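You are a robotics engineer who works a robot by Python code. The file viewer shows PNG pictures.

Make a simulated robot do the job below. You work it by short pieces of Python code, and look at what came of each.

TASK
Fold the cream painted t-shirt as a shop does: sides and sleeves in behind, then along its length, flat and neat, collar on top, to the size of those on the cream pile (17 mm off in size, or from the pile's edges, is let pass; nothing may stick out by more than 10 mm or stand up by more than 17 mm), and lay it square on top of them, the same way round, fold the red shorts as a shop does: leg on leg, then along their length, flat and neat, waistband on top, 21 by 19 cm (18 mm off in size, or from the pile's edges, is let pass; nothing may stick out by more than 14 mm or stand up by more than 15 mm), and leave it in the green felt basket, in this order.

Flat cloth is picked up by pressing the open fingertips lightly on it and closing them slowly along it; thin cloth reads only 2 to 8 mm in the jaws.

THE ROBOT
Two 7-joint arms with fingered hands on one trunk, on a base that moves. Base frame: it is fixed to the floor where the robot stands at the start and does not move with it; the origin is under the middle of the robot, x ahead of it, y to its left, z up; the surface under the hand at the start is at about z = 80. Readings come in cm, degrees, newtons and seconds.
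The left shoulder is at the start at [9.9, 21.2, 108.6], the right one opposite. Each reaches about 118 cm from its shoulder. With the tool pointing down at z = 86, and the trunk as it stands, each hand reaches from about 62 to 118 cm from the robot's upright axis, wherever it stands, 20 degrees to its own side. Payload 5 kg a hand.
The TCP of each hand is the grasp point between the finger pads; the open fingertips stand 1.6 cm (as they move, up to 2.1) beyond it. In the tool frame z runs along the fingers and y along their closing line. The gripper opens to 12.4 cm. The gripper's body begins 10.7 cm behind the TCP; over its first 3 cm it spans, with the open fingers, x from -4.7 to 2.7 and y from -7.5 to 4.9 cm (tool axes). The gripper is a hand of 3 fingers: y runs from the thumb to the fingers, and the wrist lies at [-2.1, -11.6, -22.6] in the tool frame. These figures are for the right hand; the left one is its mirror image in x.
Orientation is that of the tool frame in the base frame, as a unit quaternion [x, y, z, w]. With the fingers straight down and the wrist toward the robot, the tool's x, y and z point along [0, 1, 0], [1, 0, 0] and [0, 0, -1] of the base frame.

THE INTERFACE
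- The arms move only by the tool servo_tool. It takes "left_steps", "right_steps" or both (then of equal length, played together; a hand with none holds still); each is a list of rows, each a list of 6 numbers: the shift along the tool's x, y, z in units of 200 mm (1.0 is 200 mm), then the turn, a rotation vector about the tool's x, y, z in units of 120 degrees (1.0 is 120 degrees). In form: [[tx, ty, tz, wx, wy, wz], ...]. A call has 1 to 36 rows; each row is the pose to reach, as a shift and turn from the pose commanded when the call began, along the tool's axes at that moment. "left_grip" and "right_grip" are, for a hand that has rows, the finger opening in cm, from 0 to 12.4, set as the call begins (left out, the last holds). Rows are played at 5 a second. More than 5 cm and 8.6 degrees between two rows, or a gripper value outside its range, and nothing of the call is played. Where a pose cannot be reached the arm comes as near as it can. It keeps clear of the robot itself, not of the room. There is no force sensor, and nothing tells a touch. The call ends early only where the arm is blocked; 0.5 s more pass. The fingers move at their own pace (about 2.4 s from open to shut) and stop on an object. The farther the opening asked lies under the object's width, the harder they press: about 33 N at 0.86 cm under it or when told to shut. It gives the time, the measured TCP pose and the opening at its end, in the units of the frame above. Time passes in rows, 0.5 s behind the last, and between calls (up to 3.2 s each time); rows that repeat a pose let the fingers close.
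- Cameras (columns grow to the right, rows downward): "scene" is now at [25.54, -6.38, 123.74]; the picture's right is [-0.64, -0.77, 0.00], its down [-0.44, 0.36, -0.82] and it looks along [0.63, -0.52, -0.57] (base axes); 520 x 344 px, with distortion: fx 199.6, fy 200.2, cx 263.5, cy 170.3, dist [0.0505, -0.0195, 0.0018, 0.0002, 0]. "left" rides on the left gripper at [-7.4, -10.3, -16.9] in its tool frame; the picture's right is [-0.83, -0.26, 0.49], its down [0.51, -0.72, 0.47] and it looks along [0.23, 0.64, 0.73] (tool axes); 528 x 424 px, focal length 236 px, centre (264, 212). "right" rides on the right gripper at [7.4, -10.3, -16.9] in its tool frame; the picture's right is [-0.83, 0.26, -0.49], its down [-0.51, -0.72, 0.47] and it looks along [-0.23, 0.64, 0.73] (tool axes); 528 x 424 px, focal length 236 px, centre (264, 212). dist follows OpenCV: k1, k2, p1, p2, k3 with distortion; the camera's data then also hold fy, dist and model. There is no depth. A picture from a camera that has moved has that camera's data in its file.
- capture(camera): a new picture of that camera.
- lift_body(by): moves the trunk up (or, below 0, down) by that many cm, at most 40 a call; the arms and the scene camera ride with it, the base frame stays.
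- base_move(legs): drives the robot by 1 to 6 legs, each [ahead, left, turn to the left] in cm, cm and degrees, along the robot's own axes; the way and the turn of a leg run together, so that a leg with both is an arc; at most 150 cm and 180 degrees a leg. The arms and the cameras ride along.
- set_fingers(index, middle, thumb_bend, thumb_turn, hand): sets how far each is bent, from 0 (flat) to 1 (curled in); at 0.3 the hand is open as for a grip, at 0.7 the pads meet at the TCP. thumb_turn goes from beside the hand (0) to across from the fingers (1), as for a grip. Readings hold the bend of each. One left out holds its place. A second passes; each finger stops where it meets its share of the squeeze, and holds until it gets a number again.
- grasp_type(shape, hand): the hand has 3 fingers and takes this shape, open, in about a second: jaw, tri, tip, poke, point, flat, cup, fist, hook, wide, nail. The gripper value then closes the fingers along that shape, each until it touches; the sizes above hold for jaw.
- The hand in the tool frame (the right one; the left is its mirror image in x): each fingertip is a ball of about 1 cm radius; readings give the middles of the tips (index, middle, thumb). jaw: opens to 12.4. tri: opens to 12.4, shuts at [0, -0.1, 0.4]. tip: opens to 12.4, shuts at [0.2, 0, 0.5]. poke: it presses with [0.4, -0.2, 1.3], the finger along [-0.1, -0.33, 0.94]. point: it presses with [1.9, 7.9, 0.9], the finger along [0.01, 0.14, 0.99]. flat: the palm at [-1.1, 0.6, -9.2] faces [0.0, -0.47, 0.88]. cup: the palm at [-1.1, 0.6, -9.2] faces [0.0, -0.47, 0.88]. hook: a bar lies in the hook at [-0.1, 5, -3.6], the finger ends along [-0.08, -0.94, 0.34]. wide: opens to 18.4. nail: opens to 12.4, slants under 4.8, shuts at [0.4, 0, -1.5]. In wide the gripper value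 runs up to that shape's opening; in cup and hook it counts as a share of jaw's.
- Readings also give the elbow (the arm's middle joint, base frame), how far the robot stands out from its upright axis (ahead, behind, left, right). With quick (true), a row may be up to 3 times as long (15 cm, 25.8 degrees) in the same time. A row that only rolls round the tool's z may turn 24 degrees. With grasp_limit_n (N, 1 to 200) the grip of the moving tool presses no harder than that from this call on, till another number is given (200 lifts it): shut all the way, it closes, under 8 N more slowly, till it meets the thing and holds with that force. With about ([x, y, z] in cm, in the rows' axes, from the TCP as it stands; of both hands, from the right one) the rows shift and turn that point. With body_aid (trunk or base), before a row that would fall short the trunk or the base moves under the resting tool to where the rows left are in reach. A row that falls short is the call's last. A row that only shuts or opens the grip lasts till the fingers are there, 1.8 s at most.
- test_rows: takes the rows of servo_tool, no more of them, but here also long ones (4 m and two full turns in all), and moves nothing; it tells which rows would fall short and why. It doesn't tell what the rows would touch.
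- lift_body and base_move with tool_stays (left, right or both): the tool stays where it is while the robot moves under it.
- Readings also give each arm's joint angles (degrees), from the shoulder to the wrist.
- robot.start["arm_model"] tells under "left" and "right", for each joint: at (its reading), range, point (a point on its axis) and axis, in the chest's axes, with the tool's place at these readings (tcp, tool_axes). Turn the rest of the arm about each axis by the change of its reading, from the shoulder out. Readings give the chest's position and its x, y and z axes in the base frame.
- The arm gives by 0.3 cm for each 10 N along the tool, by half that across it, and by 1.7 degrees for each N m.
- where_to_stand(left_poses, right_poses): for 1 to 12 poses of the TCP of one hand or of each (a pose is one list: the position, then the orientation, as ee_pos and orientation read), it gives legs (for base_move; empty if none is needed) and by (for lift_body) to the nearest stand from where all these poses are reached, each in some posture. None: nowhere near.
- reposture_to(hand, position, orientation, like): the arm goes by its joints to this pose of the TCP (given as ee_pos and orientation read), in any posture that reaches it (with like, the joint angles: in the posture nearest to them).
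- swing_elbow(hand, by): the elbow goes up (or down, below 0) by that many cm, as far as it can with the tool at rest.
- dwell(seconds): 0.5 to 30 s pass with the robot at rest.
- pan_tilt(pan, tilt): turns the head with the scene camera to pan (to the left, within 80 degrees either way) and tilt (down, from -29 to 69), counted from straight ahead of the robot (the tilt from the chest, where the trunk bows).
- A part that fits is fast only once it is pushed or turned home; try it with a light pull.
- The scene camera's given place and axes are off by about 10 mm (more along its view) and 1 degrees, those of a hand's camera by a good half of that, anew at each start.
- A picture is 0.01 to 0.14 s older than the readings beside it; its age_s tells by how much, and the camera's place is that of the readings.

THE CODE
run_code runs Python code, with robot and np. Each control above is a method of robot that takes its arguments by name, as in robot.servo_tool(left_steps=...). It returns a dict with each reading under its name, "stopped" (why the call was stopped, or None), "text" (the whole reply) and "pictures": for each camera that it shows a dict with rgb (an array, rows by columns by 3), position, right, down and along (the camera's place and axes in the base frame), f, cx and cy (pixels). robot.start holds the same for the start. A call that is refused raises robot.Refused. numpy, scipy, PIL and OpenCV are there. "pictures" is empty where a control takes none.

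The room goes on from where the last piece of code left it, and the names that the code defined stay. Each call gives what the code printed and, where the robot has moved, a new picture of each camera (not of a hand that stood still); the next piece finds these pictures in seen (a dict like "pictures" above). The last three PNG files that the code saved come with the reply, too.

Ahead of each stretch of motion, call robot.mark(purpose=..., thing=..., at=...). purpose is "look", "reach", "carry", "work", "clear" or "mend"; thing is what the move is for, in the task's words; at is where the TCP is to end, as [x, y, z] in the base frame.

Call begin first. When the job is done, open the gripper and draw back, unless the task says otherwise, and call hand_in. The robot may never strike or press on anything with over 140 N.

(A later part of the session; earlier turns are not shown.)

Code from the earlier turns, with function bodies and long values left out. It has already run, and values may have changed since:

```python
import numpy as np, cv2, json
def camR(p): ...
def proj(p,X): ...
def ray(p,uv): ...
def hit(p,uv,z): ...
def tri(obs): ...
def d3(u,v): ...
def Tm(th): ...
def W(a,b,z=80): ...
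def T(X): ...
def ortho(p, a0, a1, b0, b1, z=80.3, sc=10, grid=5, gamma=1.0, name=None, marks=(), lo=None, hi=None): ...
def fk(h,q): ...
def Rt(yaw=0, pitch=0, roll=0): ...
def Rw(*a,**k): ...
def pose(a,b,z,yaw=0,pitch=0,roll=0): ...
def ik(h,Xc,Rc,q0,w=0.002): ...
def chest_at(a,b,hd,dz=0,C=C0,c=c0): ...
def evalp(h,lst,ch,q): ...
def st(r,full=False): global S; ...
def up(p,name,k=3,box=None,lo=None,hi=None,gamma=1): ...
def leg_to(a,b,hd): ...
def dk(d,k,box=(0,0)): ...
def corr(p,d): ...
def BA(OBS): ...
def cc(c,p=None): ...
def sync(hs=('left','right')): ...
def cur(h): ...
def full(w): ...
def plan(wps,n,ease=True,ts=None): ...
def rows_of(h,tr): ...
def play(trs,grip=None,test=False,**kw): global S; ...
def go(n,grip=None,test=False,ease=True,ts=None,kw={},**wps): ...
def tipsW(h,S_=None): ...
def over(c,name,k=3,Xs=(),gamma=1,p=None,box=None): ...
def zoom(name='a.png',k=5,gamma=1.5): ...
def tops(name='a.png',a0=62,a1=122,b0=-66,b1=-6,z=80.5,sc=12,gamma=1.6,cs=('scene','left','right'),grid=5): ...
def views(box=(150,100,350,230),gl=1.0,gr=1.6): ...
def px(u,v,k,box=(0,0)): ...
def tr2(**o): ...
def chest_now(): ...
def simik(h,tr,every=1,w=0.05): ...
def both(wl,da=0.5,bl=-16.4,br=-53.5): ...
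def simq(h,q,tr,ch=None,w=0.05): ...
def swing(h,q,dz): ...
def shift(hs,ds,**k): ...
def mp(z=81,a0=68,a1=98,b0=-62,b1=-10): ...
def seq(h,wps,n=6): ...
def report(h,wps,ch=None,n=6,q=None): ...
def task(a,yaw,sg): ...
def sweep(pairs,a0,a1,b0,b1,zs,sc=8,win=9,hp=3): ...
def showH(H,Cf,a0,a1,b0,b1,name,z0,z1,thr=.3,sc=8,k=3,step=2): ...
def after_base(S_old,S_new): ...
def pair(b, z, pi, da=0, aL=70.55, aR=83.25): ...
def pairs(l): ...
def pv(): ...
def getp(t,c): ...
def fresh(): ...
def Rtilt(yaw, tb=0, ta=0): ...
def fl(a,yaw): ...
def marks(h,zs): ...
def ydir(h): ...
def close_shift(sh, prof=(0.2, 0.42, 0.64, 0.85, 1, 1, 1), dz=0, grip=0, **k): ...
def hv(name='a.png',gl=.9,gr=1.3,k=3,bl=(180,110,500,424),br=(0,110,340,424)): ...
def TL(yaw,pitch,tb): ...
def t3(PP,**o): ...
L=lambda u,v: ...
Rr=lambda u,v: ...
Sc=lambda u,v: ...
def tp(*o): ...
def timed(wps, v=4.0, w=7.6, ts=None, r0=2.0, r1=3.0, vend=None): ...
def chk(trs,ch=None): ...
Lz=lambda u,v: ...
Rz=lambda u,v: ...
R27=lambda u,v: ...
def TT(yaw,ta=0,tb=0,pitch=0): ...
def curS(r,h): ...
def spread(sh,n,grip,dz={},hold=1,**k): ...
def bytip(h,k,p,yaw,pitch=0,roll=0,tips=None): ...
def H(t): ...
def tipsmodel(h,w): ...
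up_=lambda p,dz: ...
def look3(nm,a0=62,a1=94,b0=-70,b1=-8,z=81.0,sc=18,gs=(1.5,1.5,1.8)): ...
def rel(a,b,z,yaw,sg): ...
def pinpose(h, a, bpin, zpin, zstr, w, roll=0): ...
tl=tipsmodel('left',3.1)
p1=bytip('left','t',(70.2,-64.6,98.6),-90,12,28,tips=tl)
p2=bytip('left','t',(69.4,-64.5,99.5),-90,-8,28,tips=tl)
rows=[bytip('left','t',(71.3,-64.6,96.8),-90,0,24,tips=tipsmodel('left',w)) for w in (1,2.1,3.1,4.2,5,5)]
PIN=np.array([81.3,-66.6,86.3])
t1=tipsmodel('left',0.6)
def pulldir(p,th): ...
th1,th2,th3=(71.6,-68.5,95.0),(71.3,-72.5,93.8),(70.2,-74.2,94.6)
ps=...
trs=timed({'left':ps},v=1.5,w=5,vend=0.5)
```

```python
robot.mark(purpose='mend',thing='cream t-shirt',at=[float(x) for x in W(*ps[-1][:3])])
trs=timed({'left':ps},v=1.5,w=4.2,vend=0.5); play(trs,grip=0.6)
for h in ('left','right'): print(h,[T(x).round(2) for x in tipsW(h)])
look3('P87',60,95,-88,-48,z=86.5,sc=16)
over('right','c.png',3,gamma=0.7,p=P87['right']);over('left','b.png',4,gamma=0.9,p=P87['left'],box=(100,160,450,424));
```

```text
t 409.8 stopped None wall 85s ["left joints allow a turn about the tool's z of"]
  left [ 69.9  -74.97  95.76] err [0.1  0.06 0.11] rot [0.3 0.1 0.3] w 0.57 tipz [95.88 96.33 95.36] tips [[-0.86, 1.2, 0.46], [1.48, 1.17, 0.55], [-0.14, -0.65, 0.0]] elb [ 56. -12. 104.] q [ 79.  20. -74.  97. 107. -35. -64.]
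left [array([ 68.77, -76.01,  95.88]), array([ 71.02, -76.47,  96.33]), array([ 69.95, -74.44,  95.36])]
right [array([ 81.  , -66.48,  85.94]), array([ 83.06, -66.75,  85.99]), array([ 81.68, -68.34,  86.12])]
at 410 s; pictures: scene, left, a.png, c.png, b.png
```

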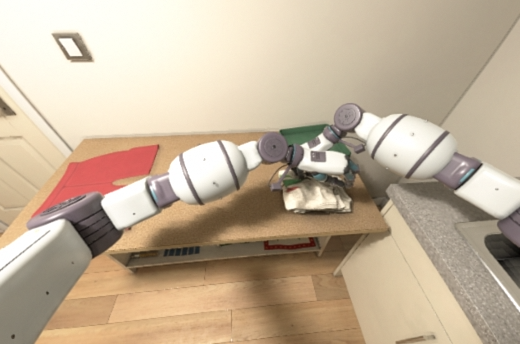

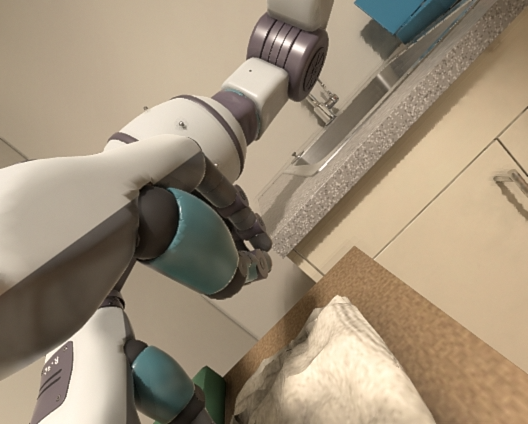

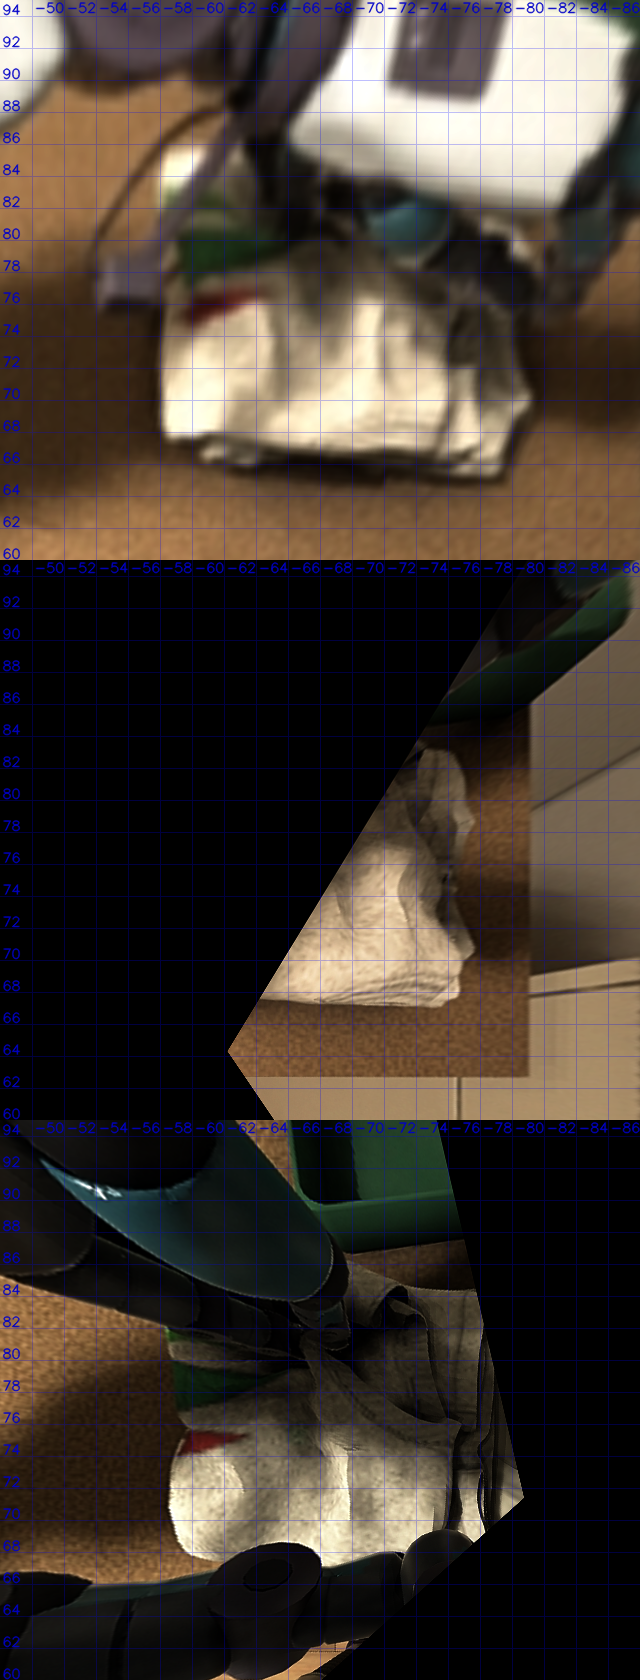

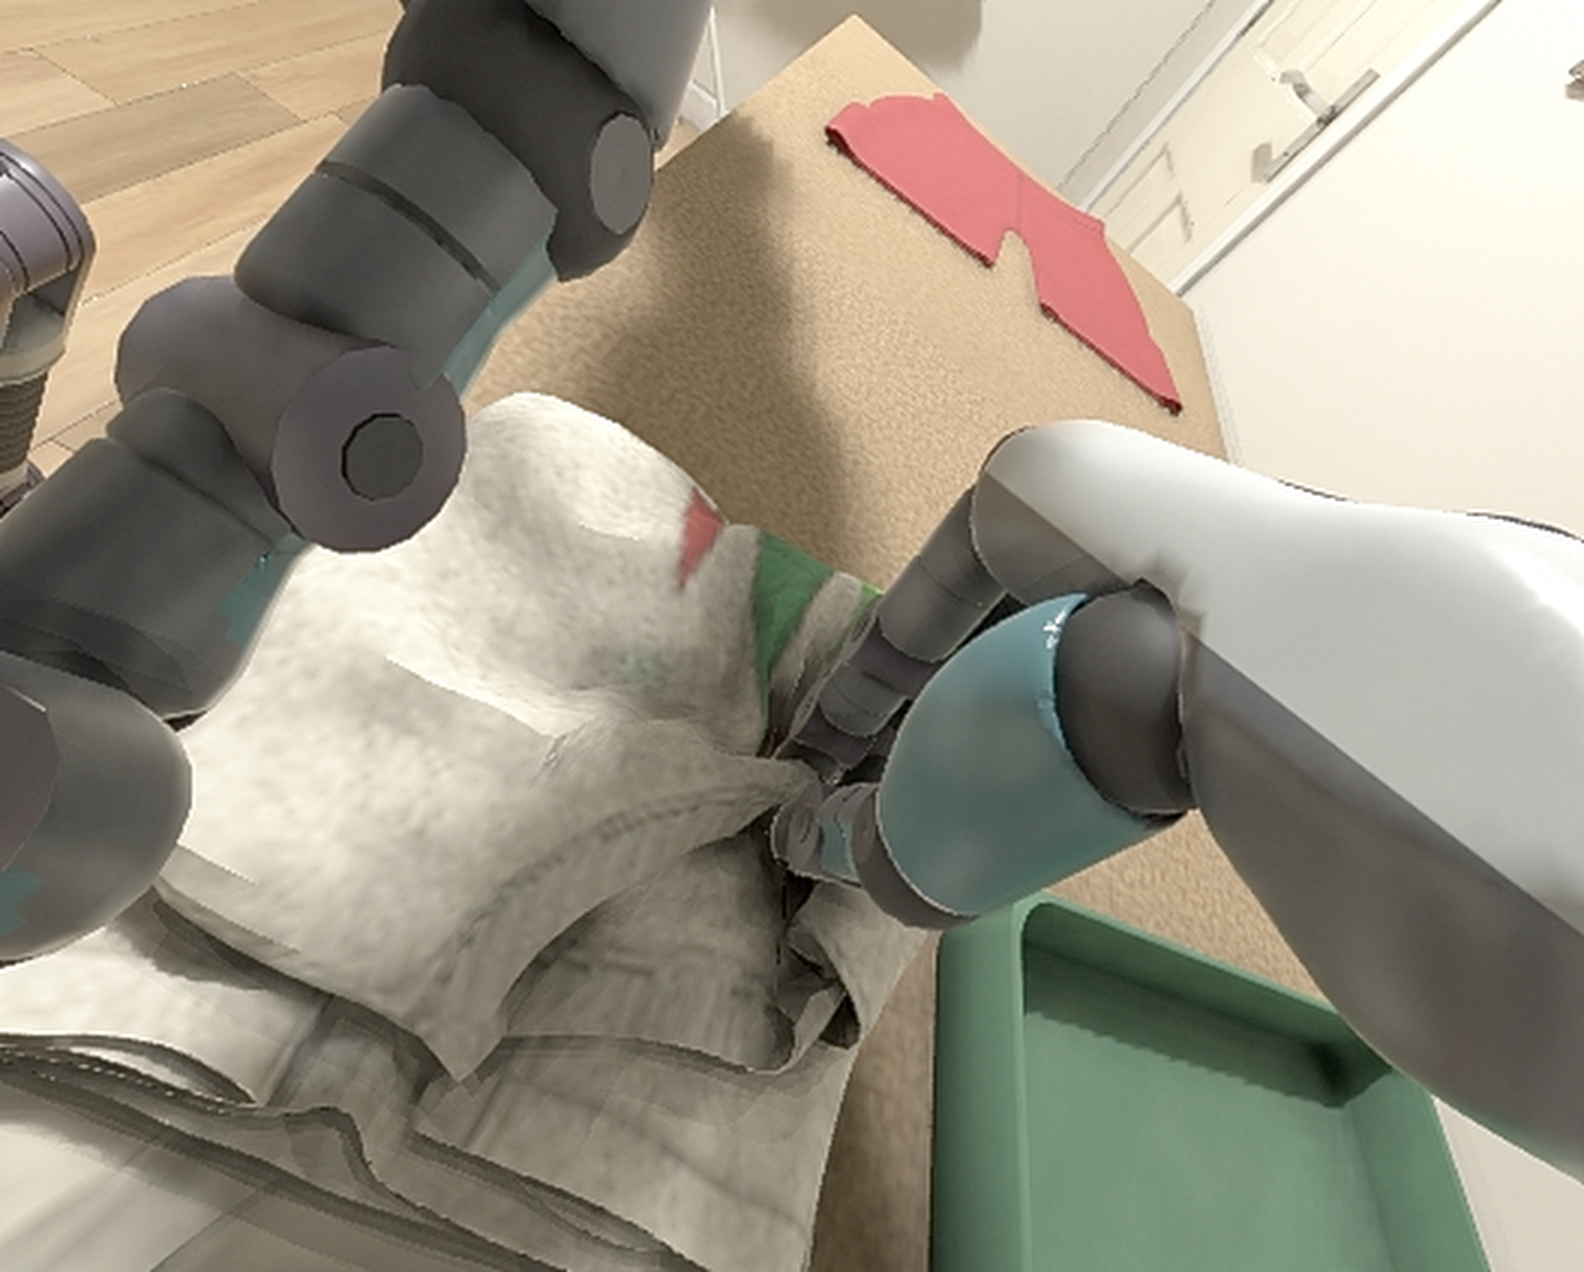

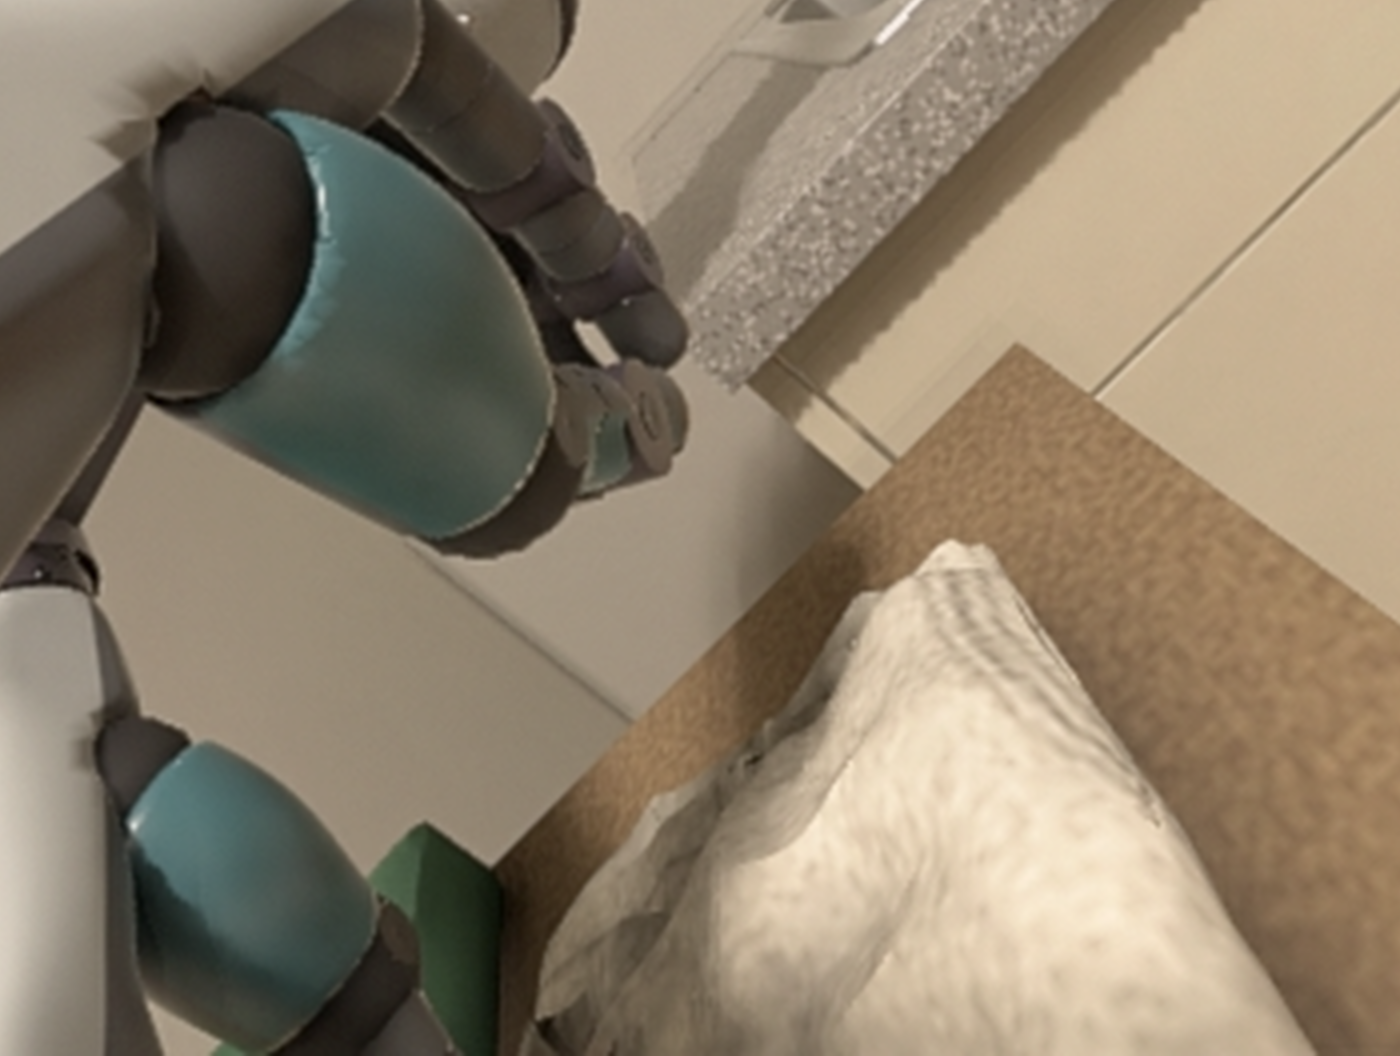

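```python
robot.mark(purpose='mend',thing='cream t-shirt',at=[float(x) for x in W(83,-72,97)])
shift(('right',),[(0,0,0.5),(0,0,1.0),(0,0,1.3)])
fresh(); over('right','c.png',3,gamma=0.7,p=seen['right'],box=(0,100,400,424))
c=cur('right')
trs=timed({'right':[up_(c,0.4),up_(c,3),(82.5,-70,95,90,5,0),(83.3,-75,97,90,10,0)],'left':[(69.8,-75,96.5,-105,27,13),(69.8,-75,97,-98,15,8),(70,-75,97.3,-92,2,2),(70,-75.5,97.5,-90,-8,0)]},v=1.6,w=5,r0=4)
chk(trs); print(trs['right'][:6,2].round(1))
play(trs,grip={'right':3.0,'left':4.5})
look3('P88',60,95,-88,-48,z=86.5,sc=16)
over('right','b.png',5,gamma=0.7,p=P88['right'],box=(30,110,330,400));
```

```text
t 411.0 stopped None wall 22s ["right joints allow a turn about the tool's z of"]
  right [ 81.71 -67.15  87.58] err [-0.09  0.05  0.08] rot [ 0.2 -0.2 -0.1] w 0.0 tipz [87.1  87.15 87.16] tips [[0.59, 0.71, 0.48], [-1.47, 0.43, 0.43], [-0.23, -1.18, 0.42]] elb [  46. -101.  110.] q [ 76.  48. -59.  90.  98. -72. -60.]
right 14 rows; maxstep 2.0 |q6|min 72.0 err 0.0 marg 36.0 end [ 78.  53. -51.  84. 112. -79. -69.] elb [  44. -104.  113.]
left 14 rows; maxstep 9.0 |q6|min 34.0 err 0.2 marg 29.0 end [105.   6. -90.  91.  86. -60.  -6.] elb [ 64. -24. 123.]
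[87.7 88.3 89.2 90.6 92.  93.2]
t 414.3 stopped None wall 24s ["left joints allow a turn about the tool's z of", "right joints allow a turn about the tool's z of"]
  right [ 83.28 -74.94  97.04] err [-0.02  0.06  0.04] rot [ 0. -0.  0.] w 2.97 tipz [96.99 97.03 96.23] tips [[0.93, 2.48, 0.49], [-1.52, 2.52, 0.45], [0.0, -2.61, 0.36]] elb [  44. -105.  113.] q [ 78.  54. -52.  85. 113. -78. -69.]
  left [ 70.   -75.44  97.59] err [-0.    0.06  0.09] rot [-0.   0.1  0.3] w 4.46 tipz [96.59 96.68 97.74] tips [[-0.93, 3.22, 0.56], [1.48, 3.17, 0.48], [0.01, -3.37, 0.32]] elb [ 65. -24. 124.] q [107.   6. -92.  91.  88. -58.  -6.]
at 414 s; pictures: scene, right, left, c.png, a.png, b.png
```

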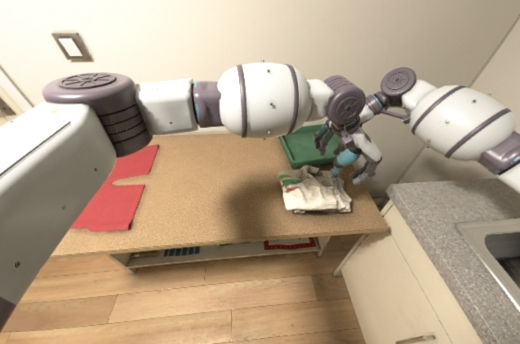

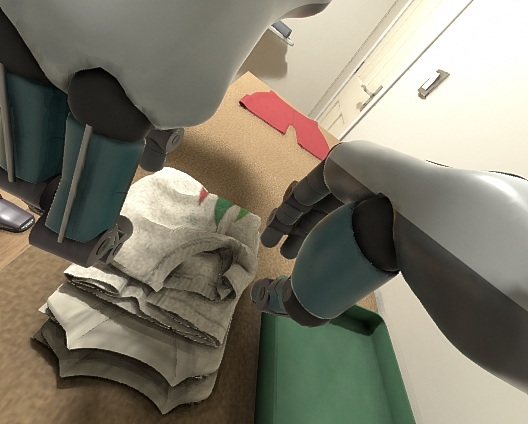

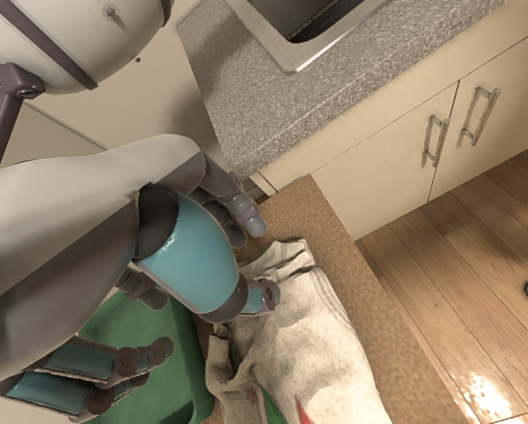

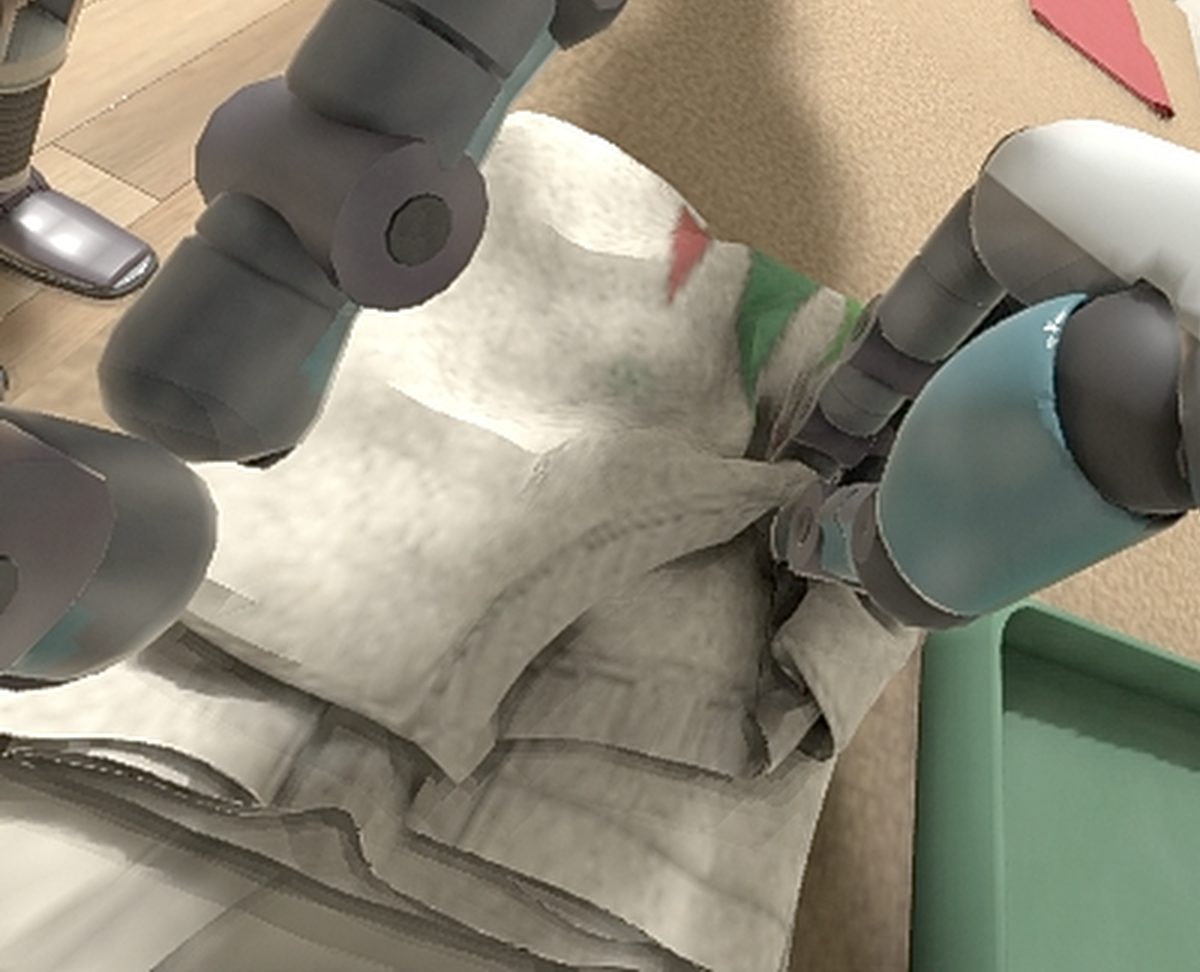

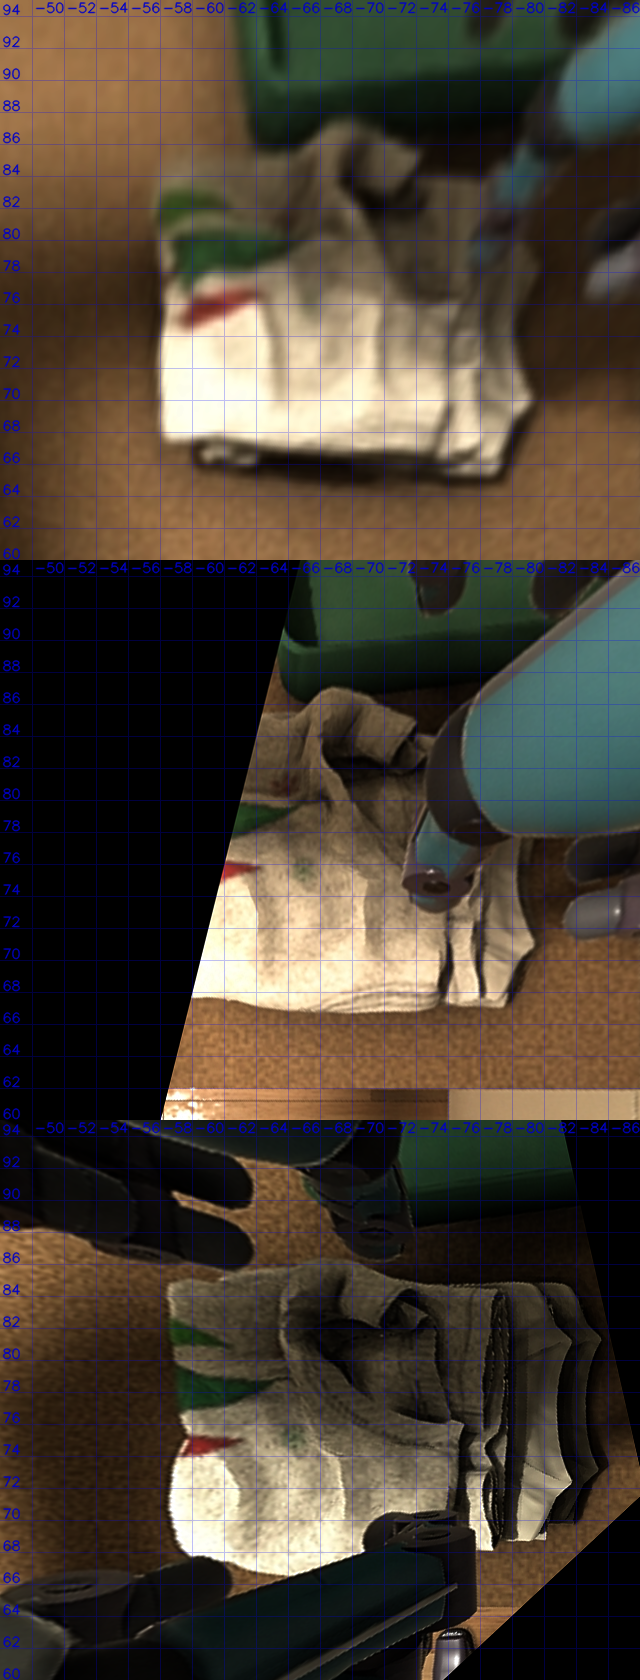

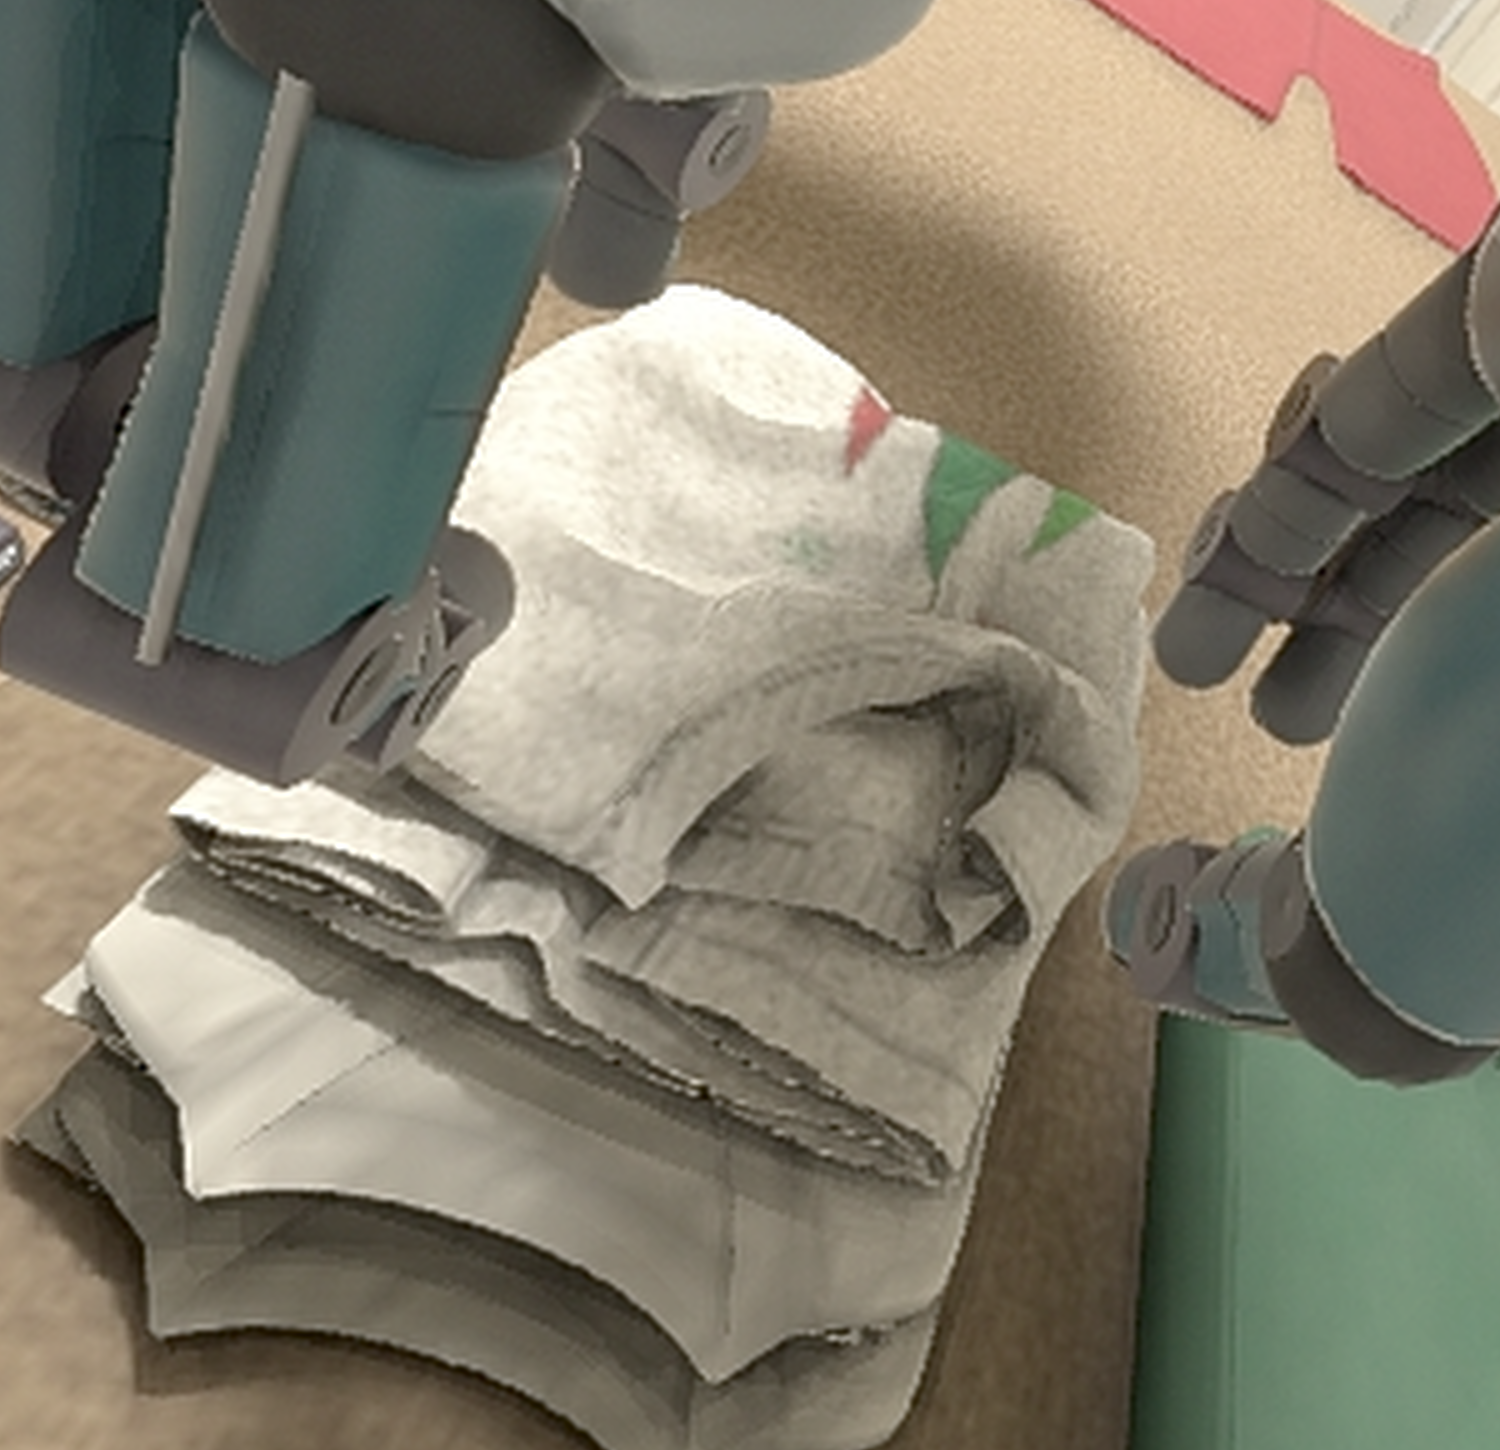

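```python
over('left','b.png',7,gamma=1.1,p=P88['left'],box=(180,225,400,424));over('scene','a.png',12,gamma=1.1,p=P88['scene'],box=(265,150,375,225));
Hh,Cf=sweep([cc('left',P88['left']),cc('right',P88['right'])],64,90,-83,-57,np.arange(83,92,0.1),sc=10,win=11,hp=3)
showH(Hh,Cf,64,90,-83,-57,'c.png',84,91,thr=.3,sc=10,k=4,step=1)
```

```text
at 414 s; pictures: b.png, a.png, c.png
```

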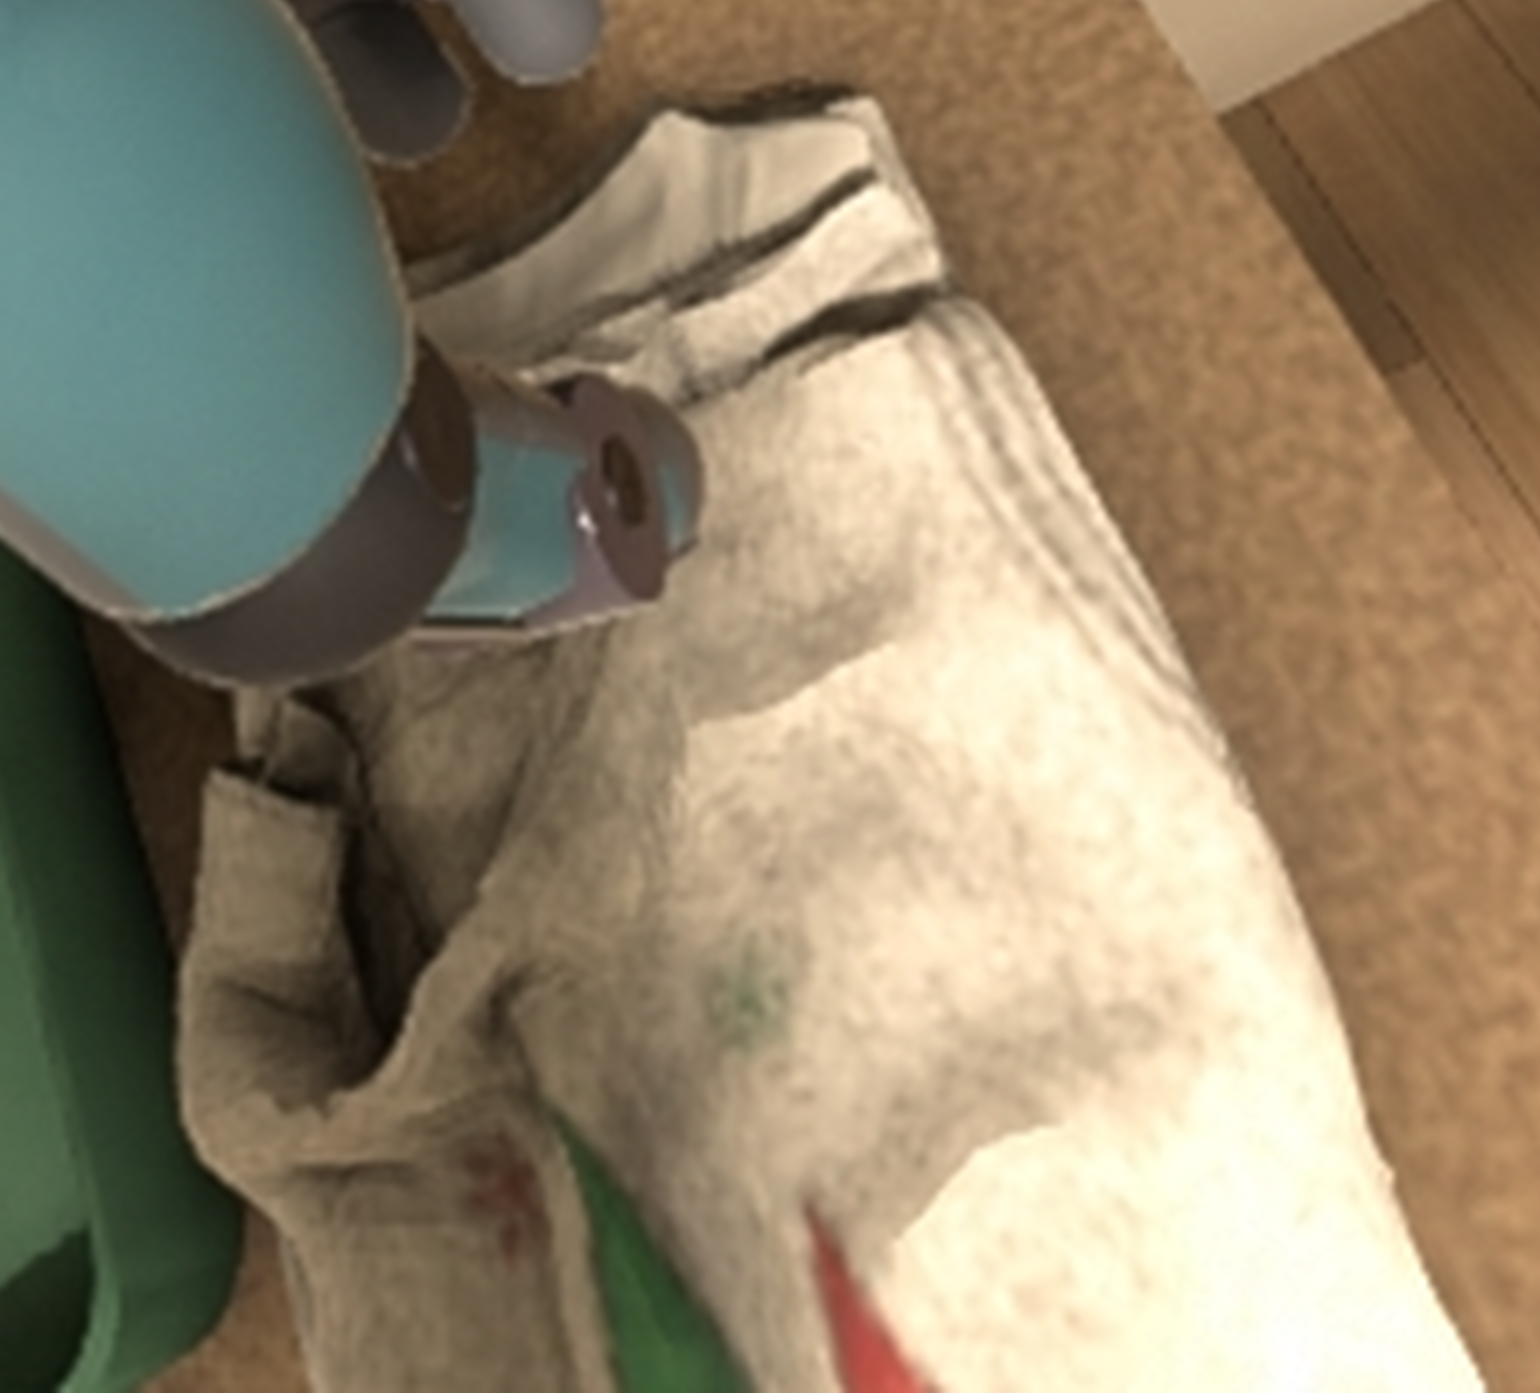

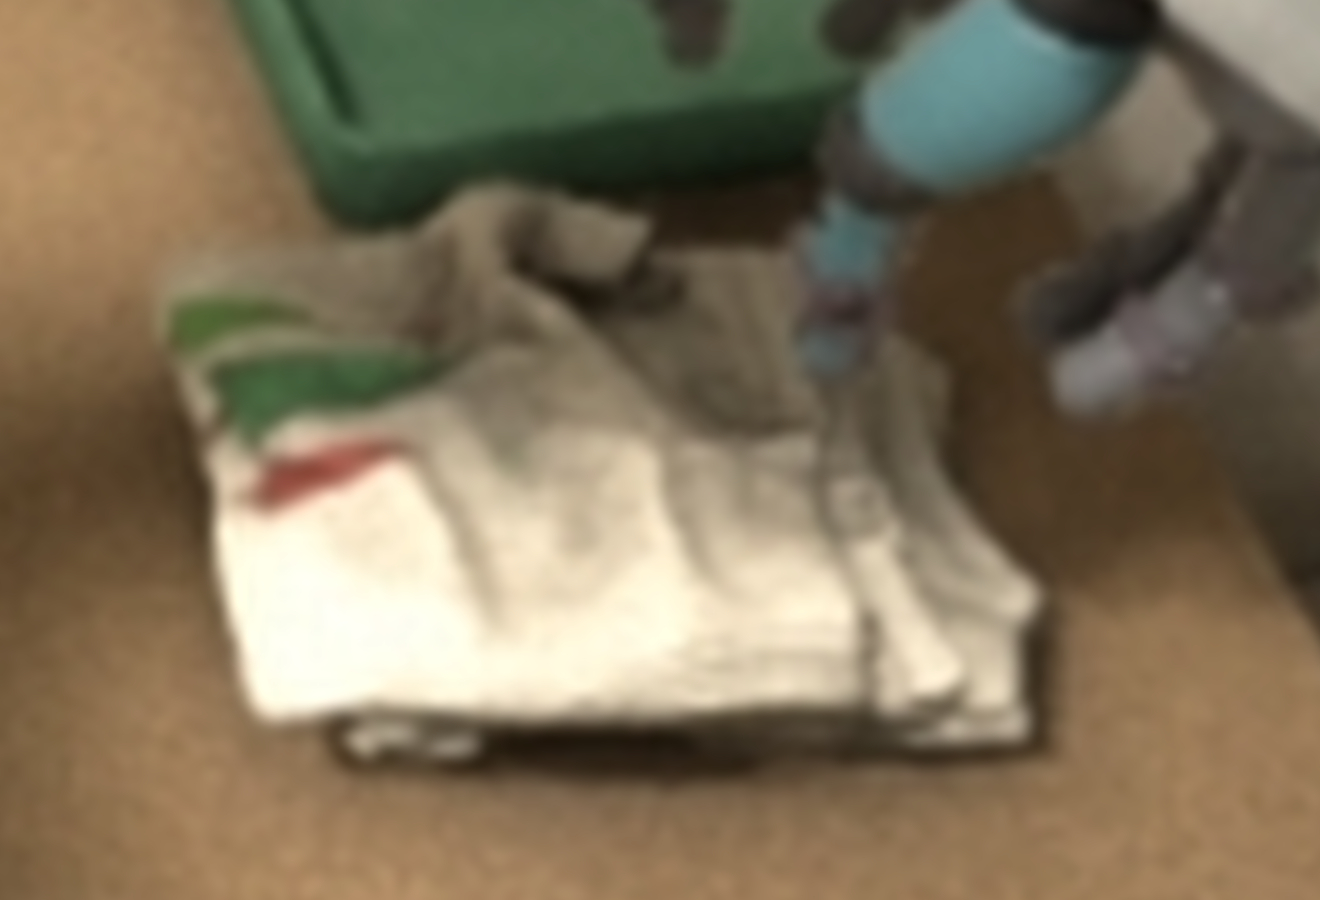

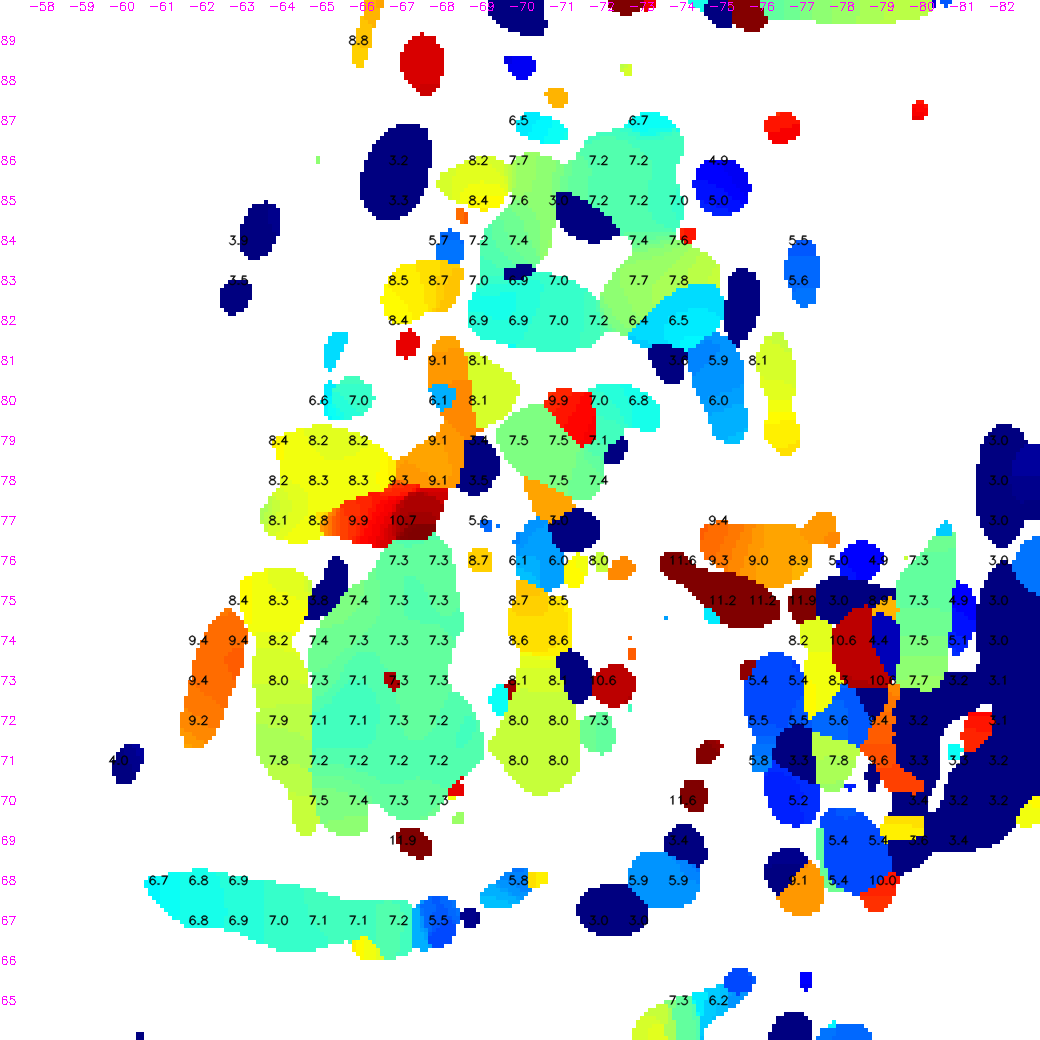

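```python
tl=tipsmodel('left',3.6); tr_=tipsmodel('right',4.0)
pl=bytip('left','f',(70.9,-77.7,86.15),-90,-32,0,tips=tl); pr=bytip('right','t',(83.3,-76.6,86.2),90,32,0,tips=tr_)
robot.mark(purpose='mend',thing='cream t-shirt',at=[float(x) for x in W(*pl[:3])])
def off(p,d): return tuple(np.array(p)+full(d))
trs=timed({'left':[off(pl,(0,-1.0,3.5)),pl],'right':[off(pr,(0,-1.0,3.5)),pr]},v=2.0,w=5,vend=0.5)
print(np.round(pl,1),np.round(pr,1)); chk(trs)
play(trs,grip={'left':3.6,'right':4.0})
for h in ('left','right'): print(h,[T(x).round(2) for x in tipsW(h)])
look3('P89',60,95,-88,-48,z=86.5,sc=16)
over('right','c.png',4,gamma=0.6,p=P89['right'],box=(0,130,350,400));over('left','b.png',4,gamma=1.0,p=P89['left'],box=(130,150,420,400));
```

```text
[ 70.5 -75.6  88.  -90.  -32.    0. ] [ 83.3 -74.2  88.1  90.   32.    0. ]
left 12 rows; maxstep 4.0 |q6|min 59.0 err 0.1 marg 14.0 end [ 107.   -8. -102.   74.   88.  -72.   -8.] elb [ 63. -35. 123.]
right 12 rows; maxstep 4.0 |q6|min 78.0 err 0.0 marg 34.0 end [ 65.  48. -44.  71. 129. -78. -89.] elb [  42. -102.  106.]
t 416.9 stopped None wall 10s ["left joints allow a turn about the tool's z of", "right joints allow a turn about the tool's z of"]
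  left [ 70.59 -75.55  88.09] err [0.05 0.03 0.05] rot [-0.2  0.  -0. ] w 3.68 tipz [86.22 86.22 89.39] tips [[-0.94, 2.7, 0.53], [1.48, 2.83, 0.45], [-0.06, -2.91, 0.27]] elb [ 63. -35. 118.] q [100.  -7. -94.  74.  79. -80.  -9.]
  right [ 83.25 -74.02  88.19] err [-0.05  0.18  0.08] rot [ 0.1  0.1 -0.1] w 3.96 tipz [89.31 89.43 86.36] tips [[0.96, 2.9, 0.48], [-1.47, 3.06, 0.44], [0.01, -3.07, 0.25]] elb [  42. -102.  106.] q [ 66.  49. -45.  72. 130. -78. -89.]
left [array([ 69.65, -77.56,  86.22]), array([ 72.07, -77.72,  86.22]), array([ 70.53, -72.93,  89.39])]
right [array([ 82.29, -71.31,  89.31]), array([ 84.72, -71.19,  89.43]), array([ 83.24, -76.5 ,  86.36])]
at 417 s; pictures: scene, right, left, a.png, c.png, b.png
```

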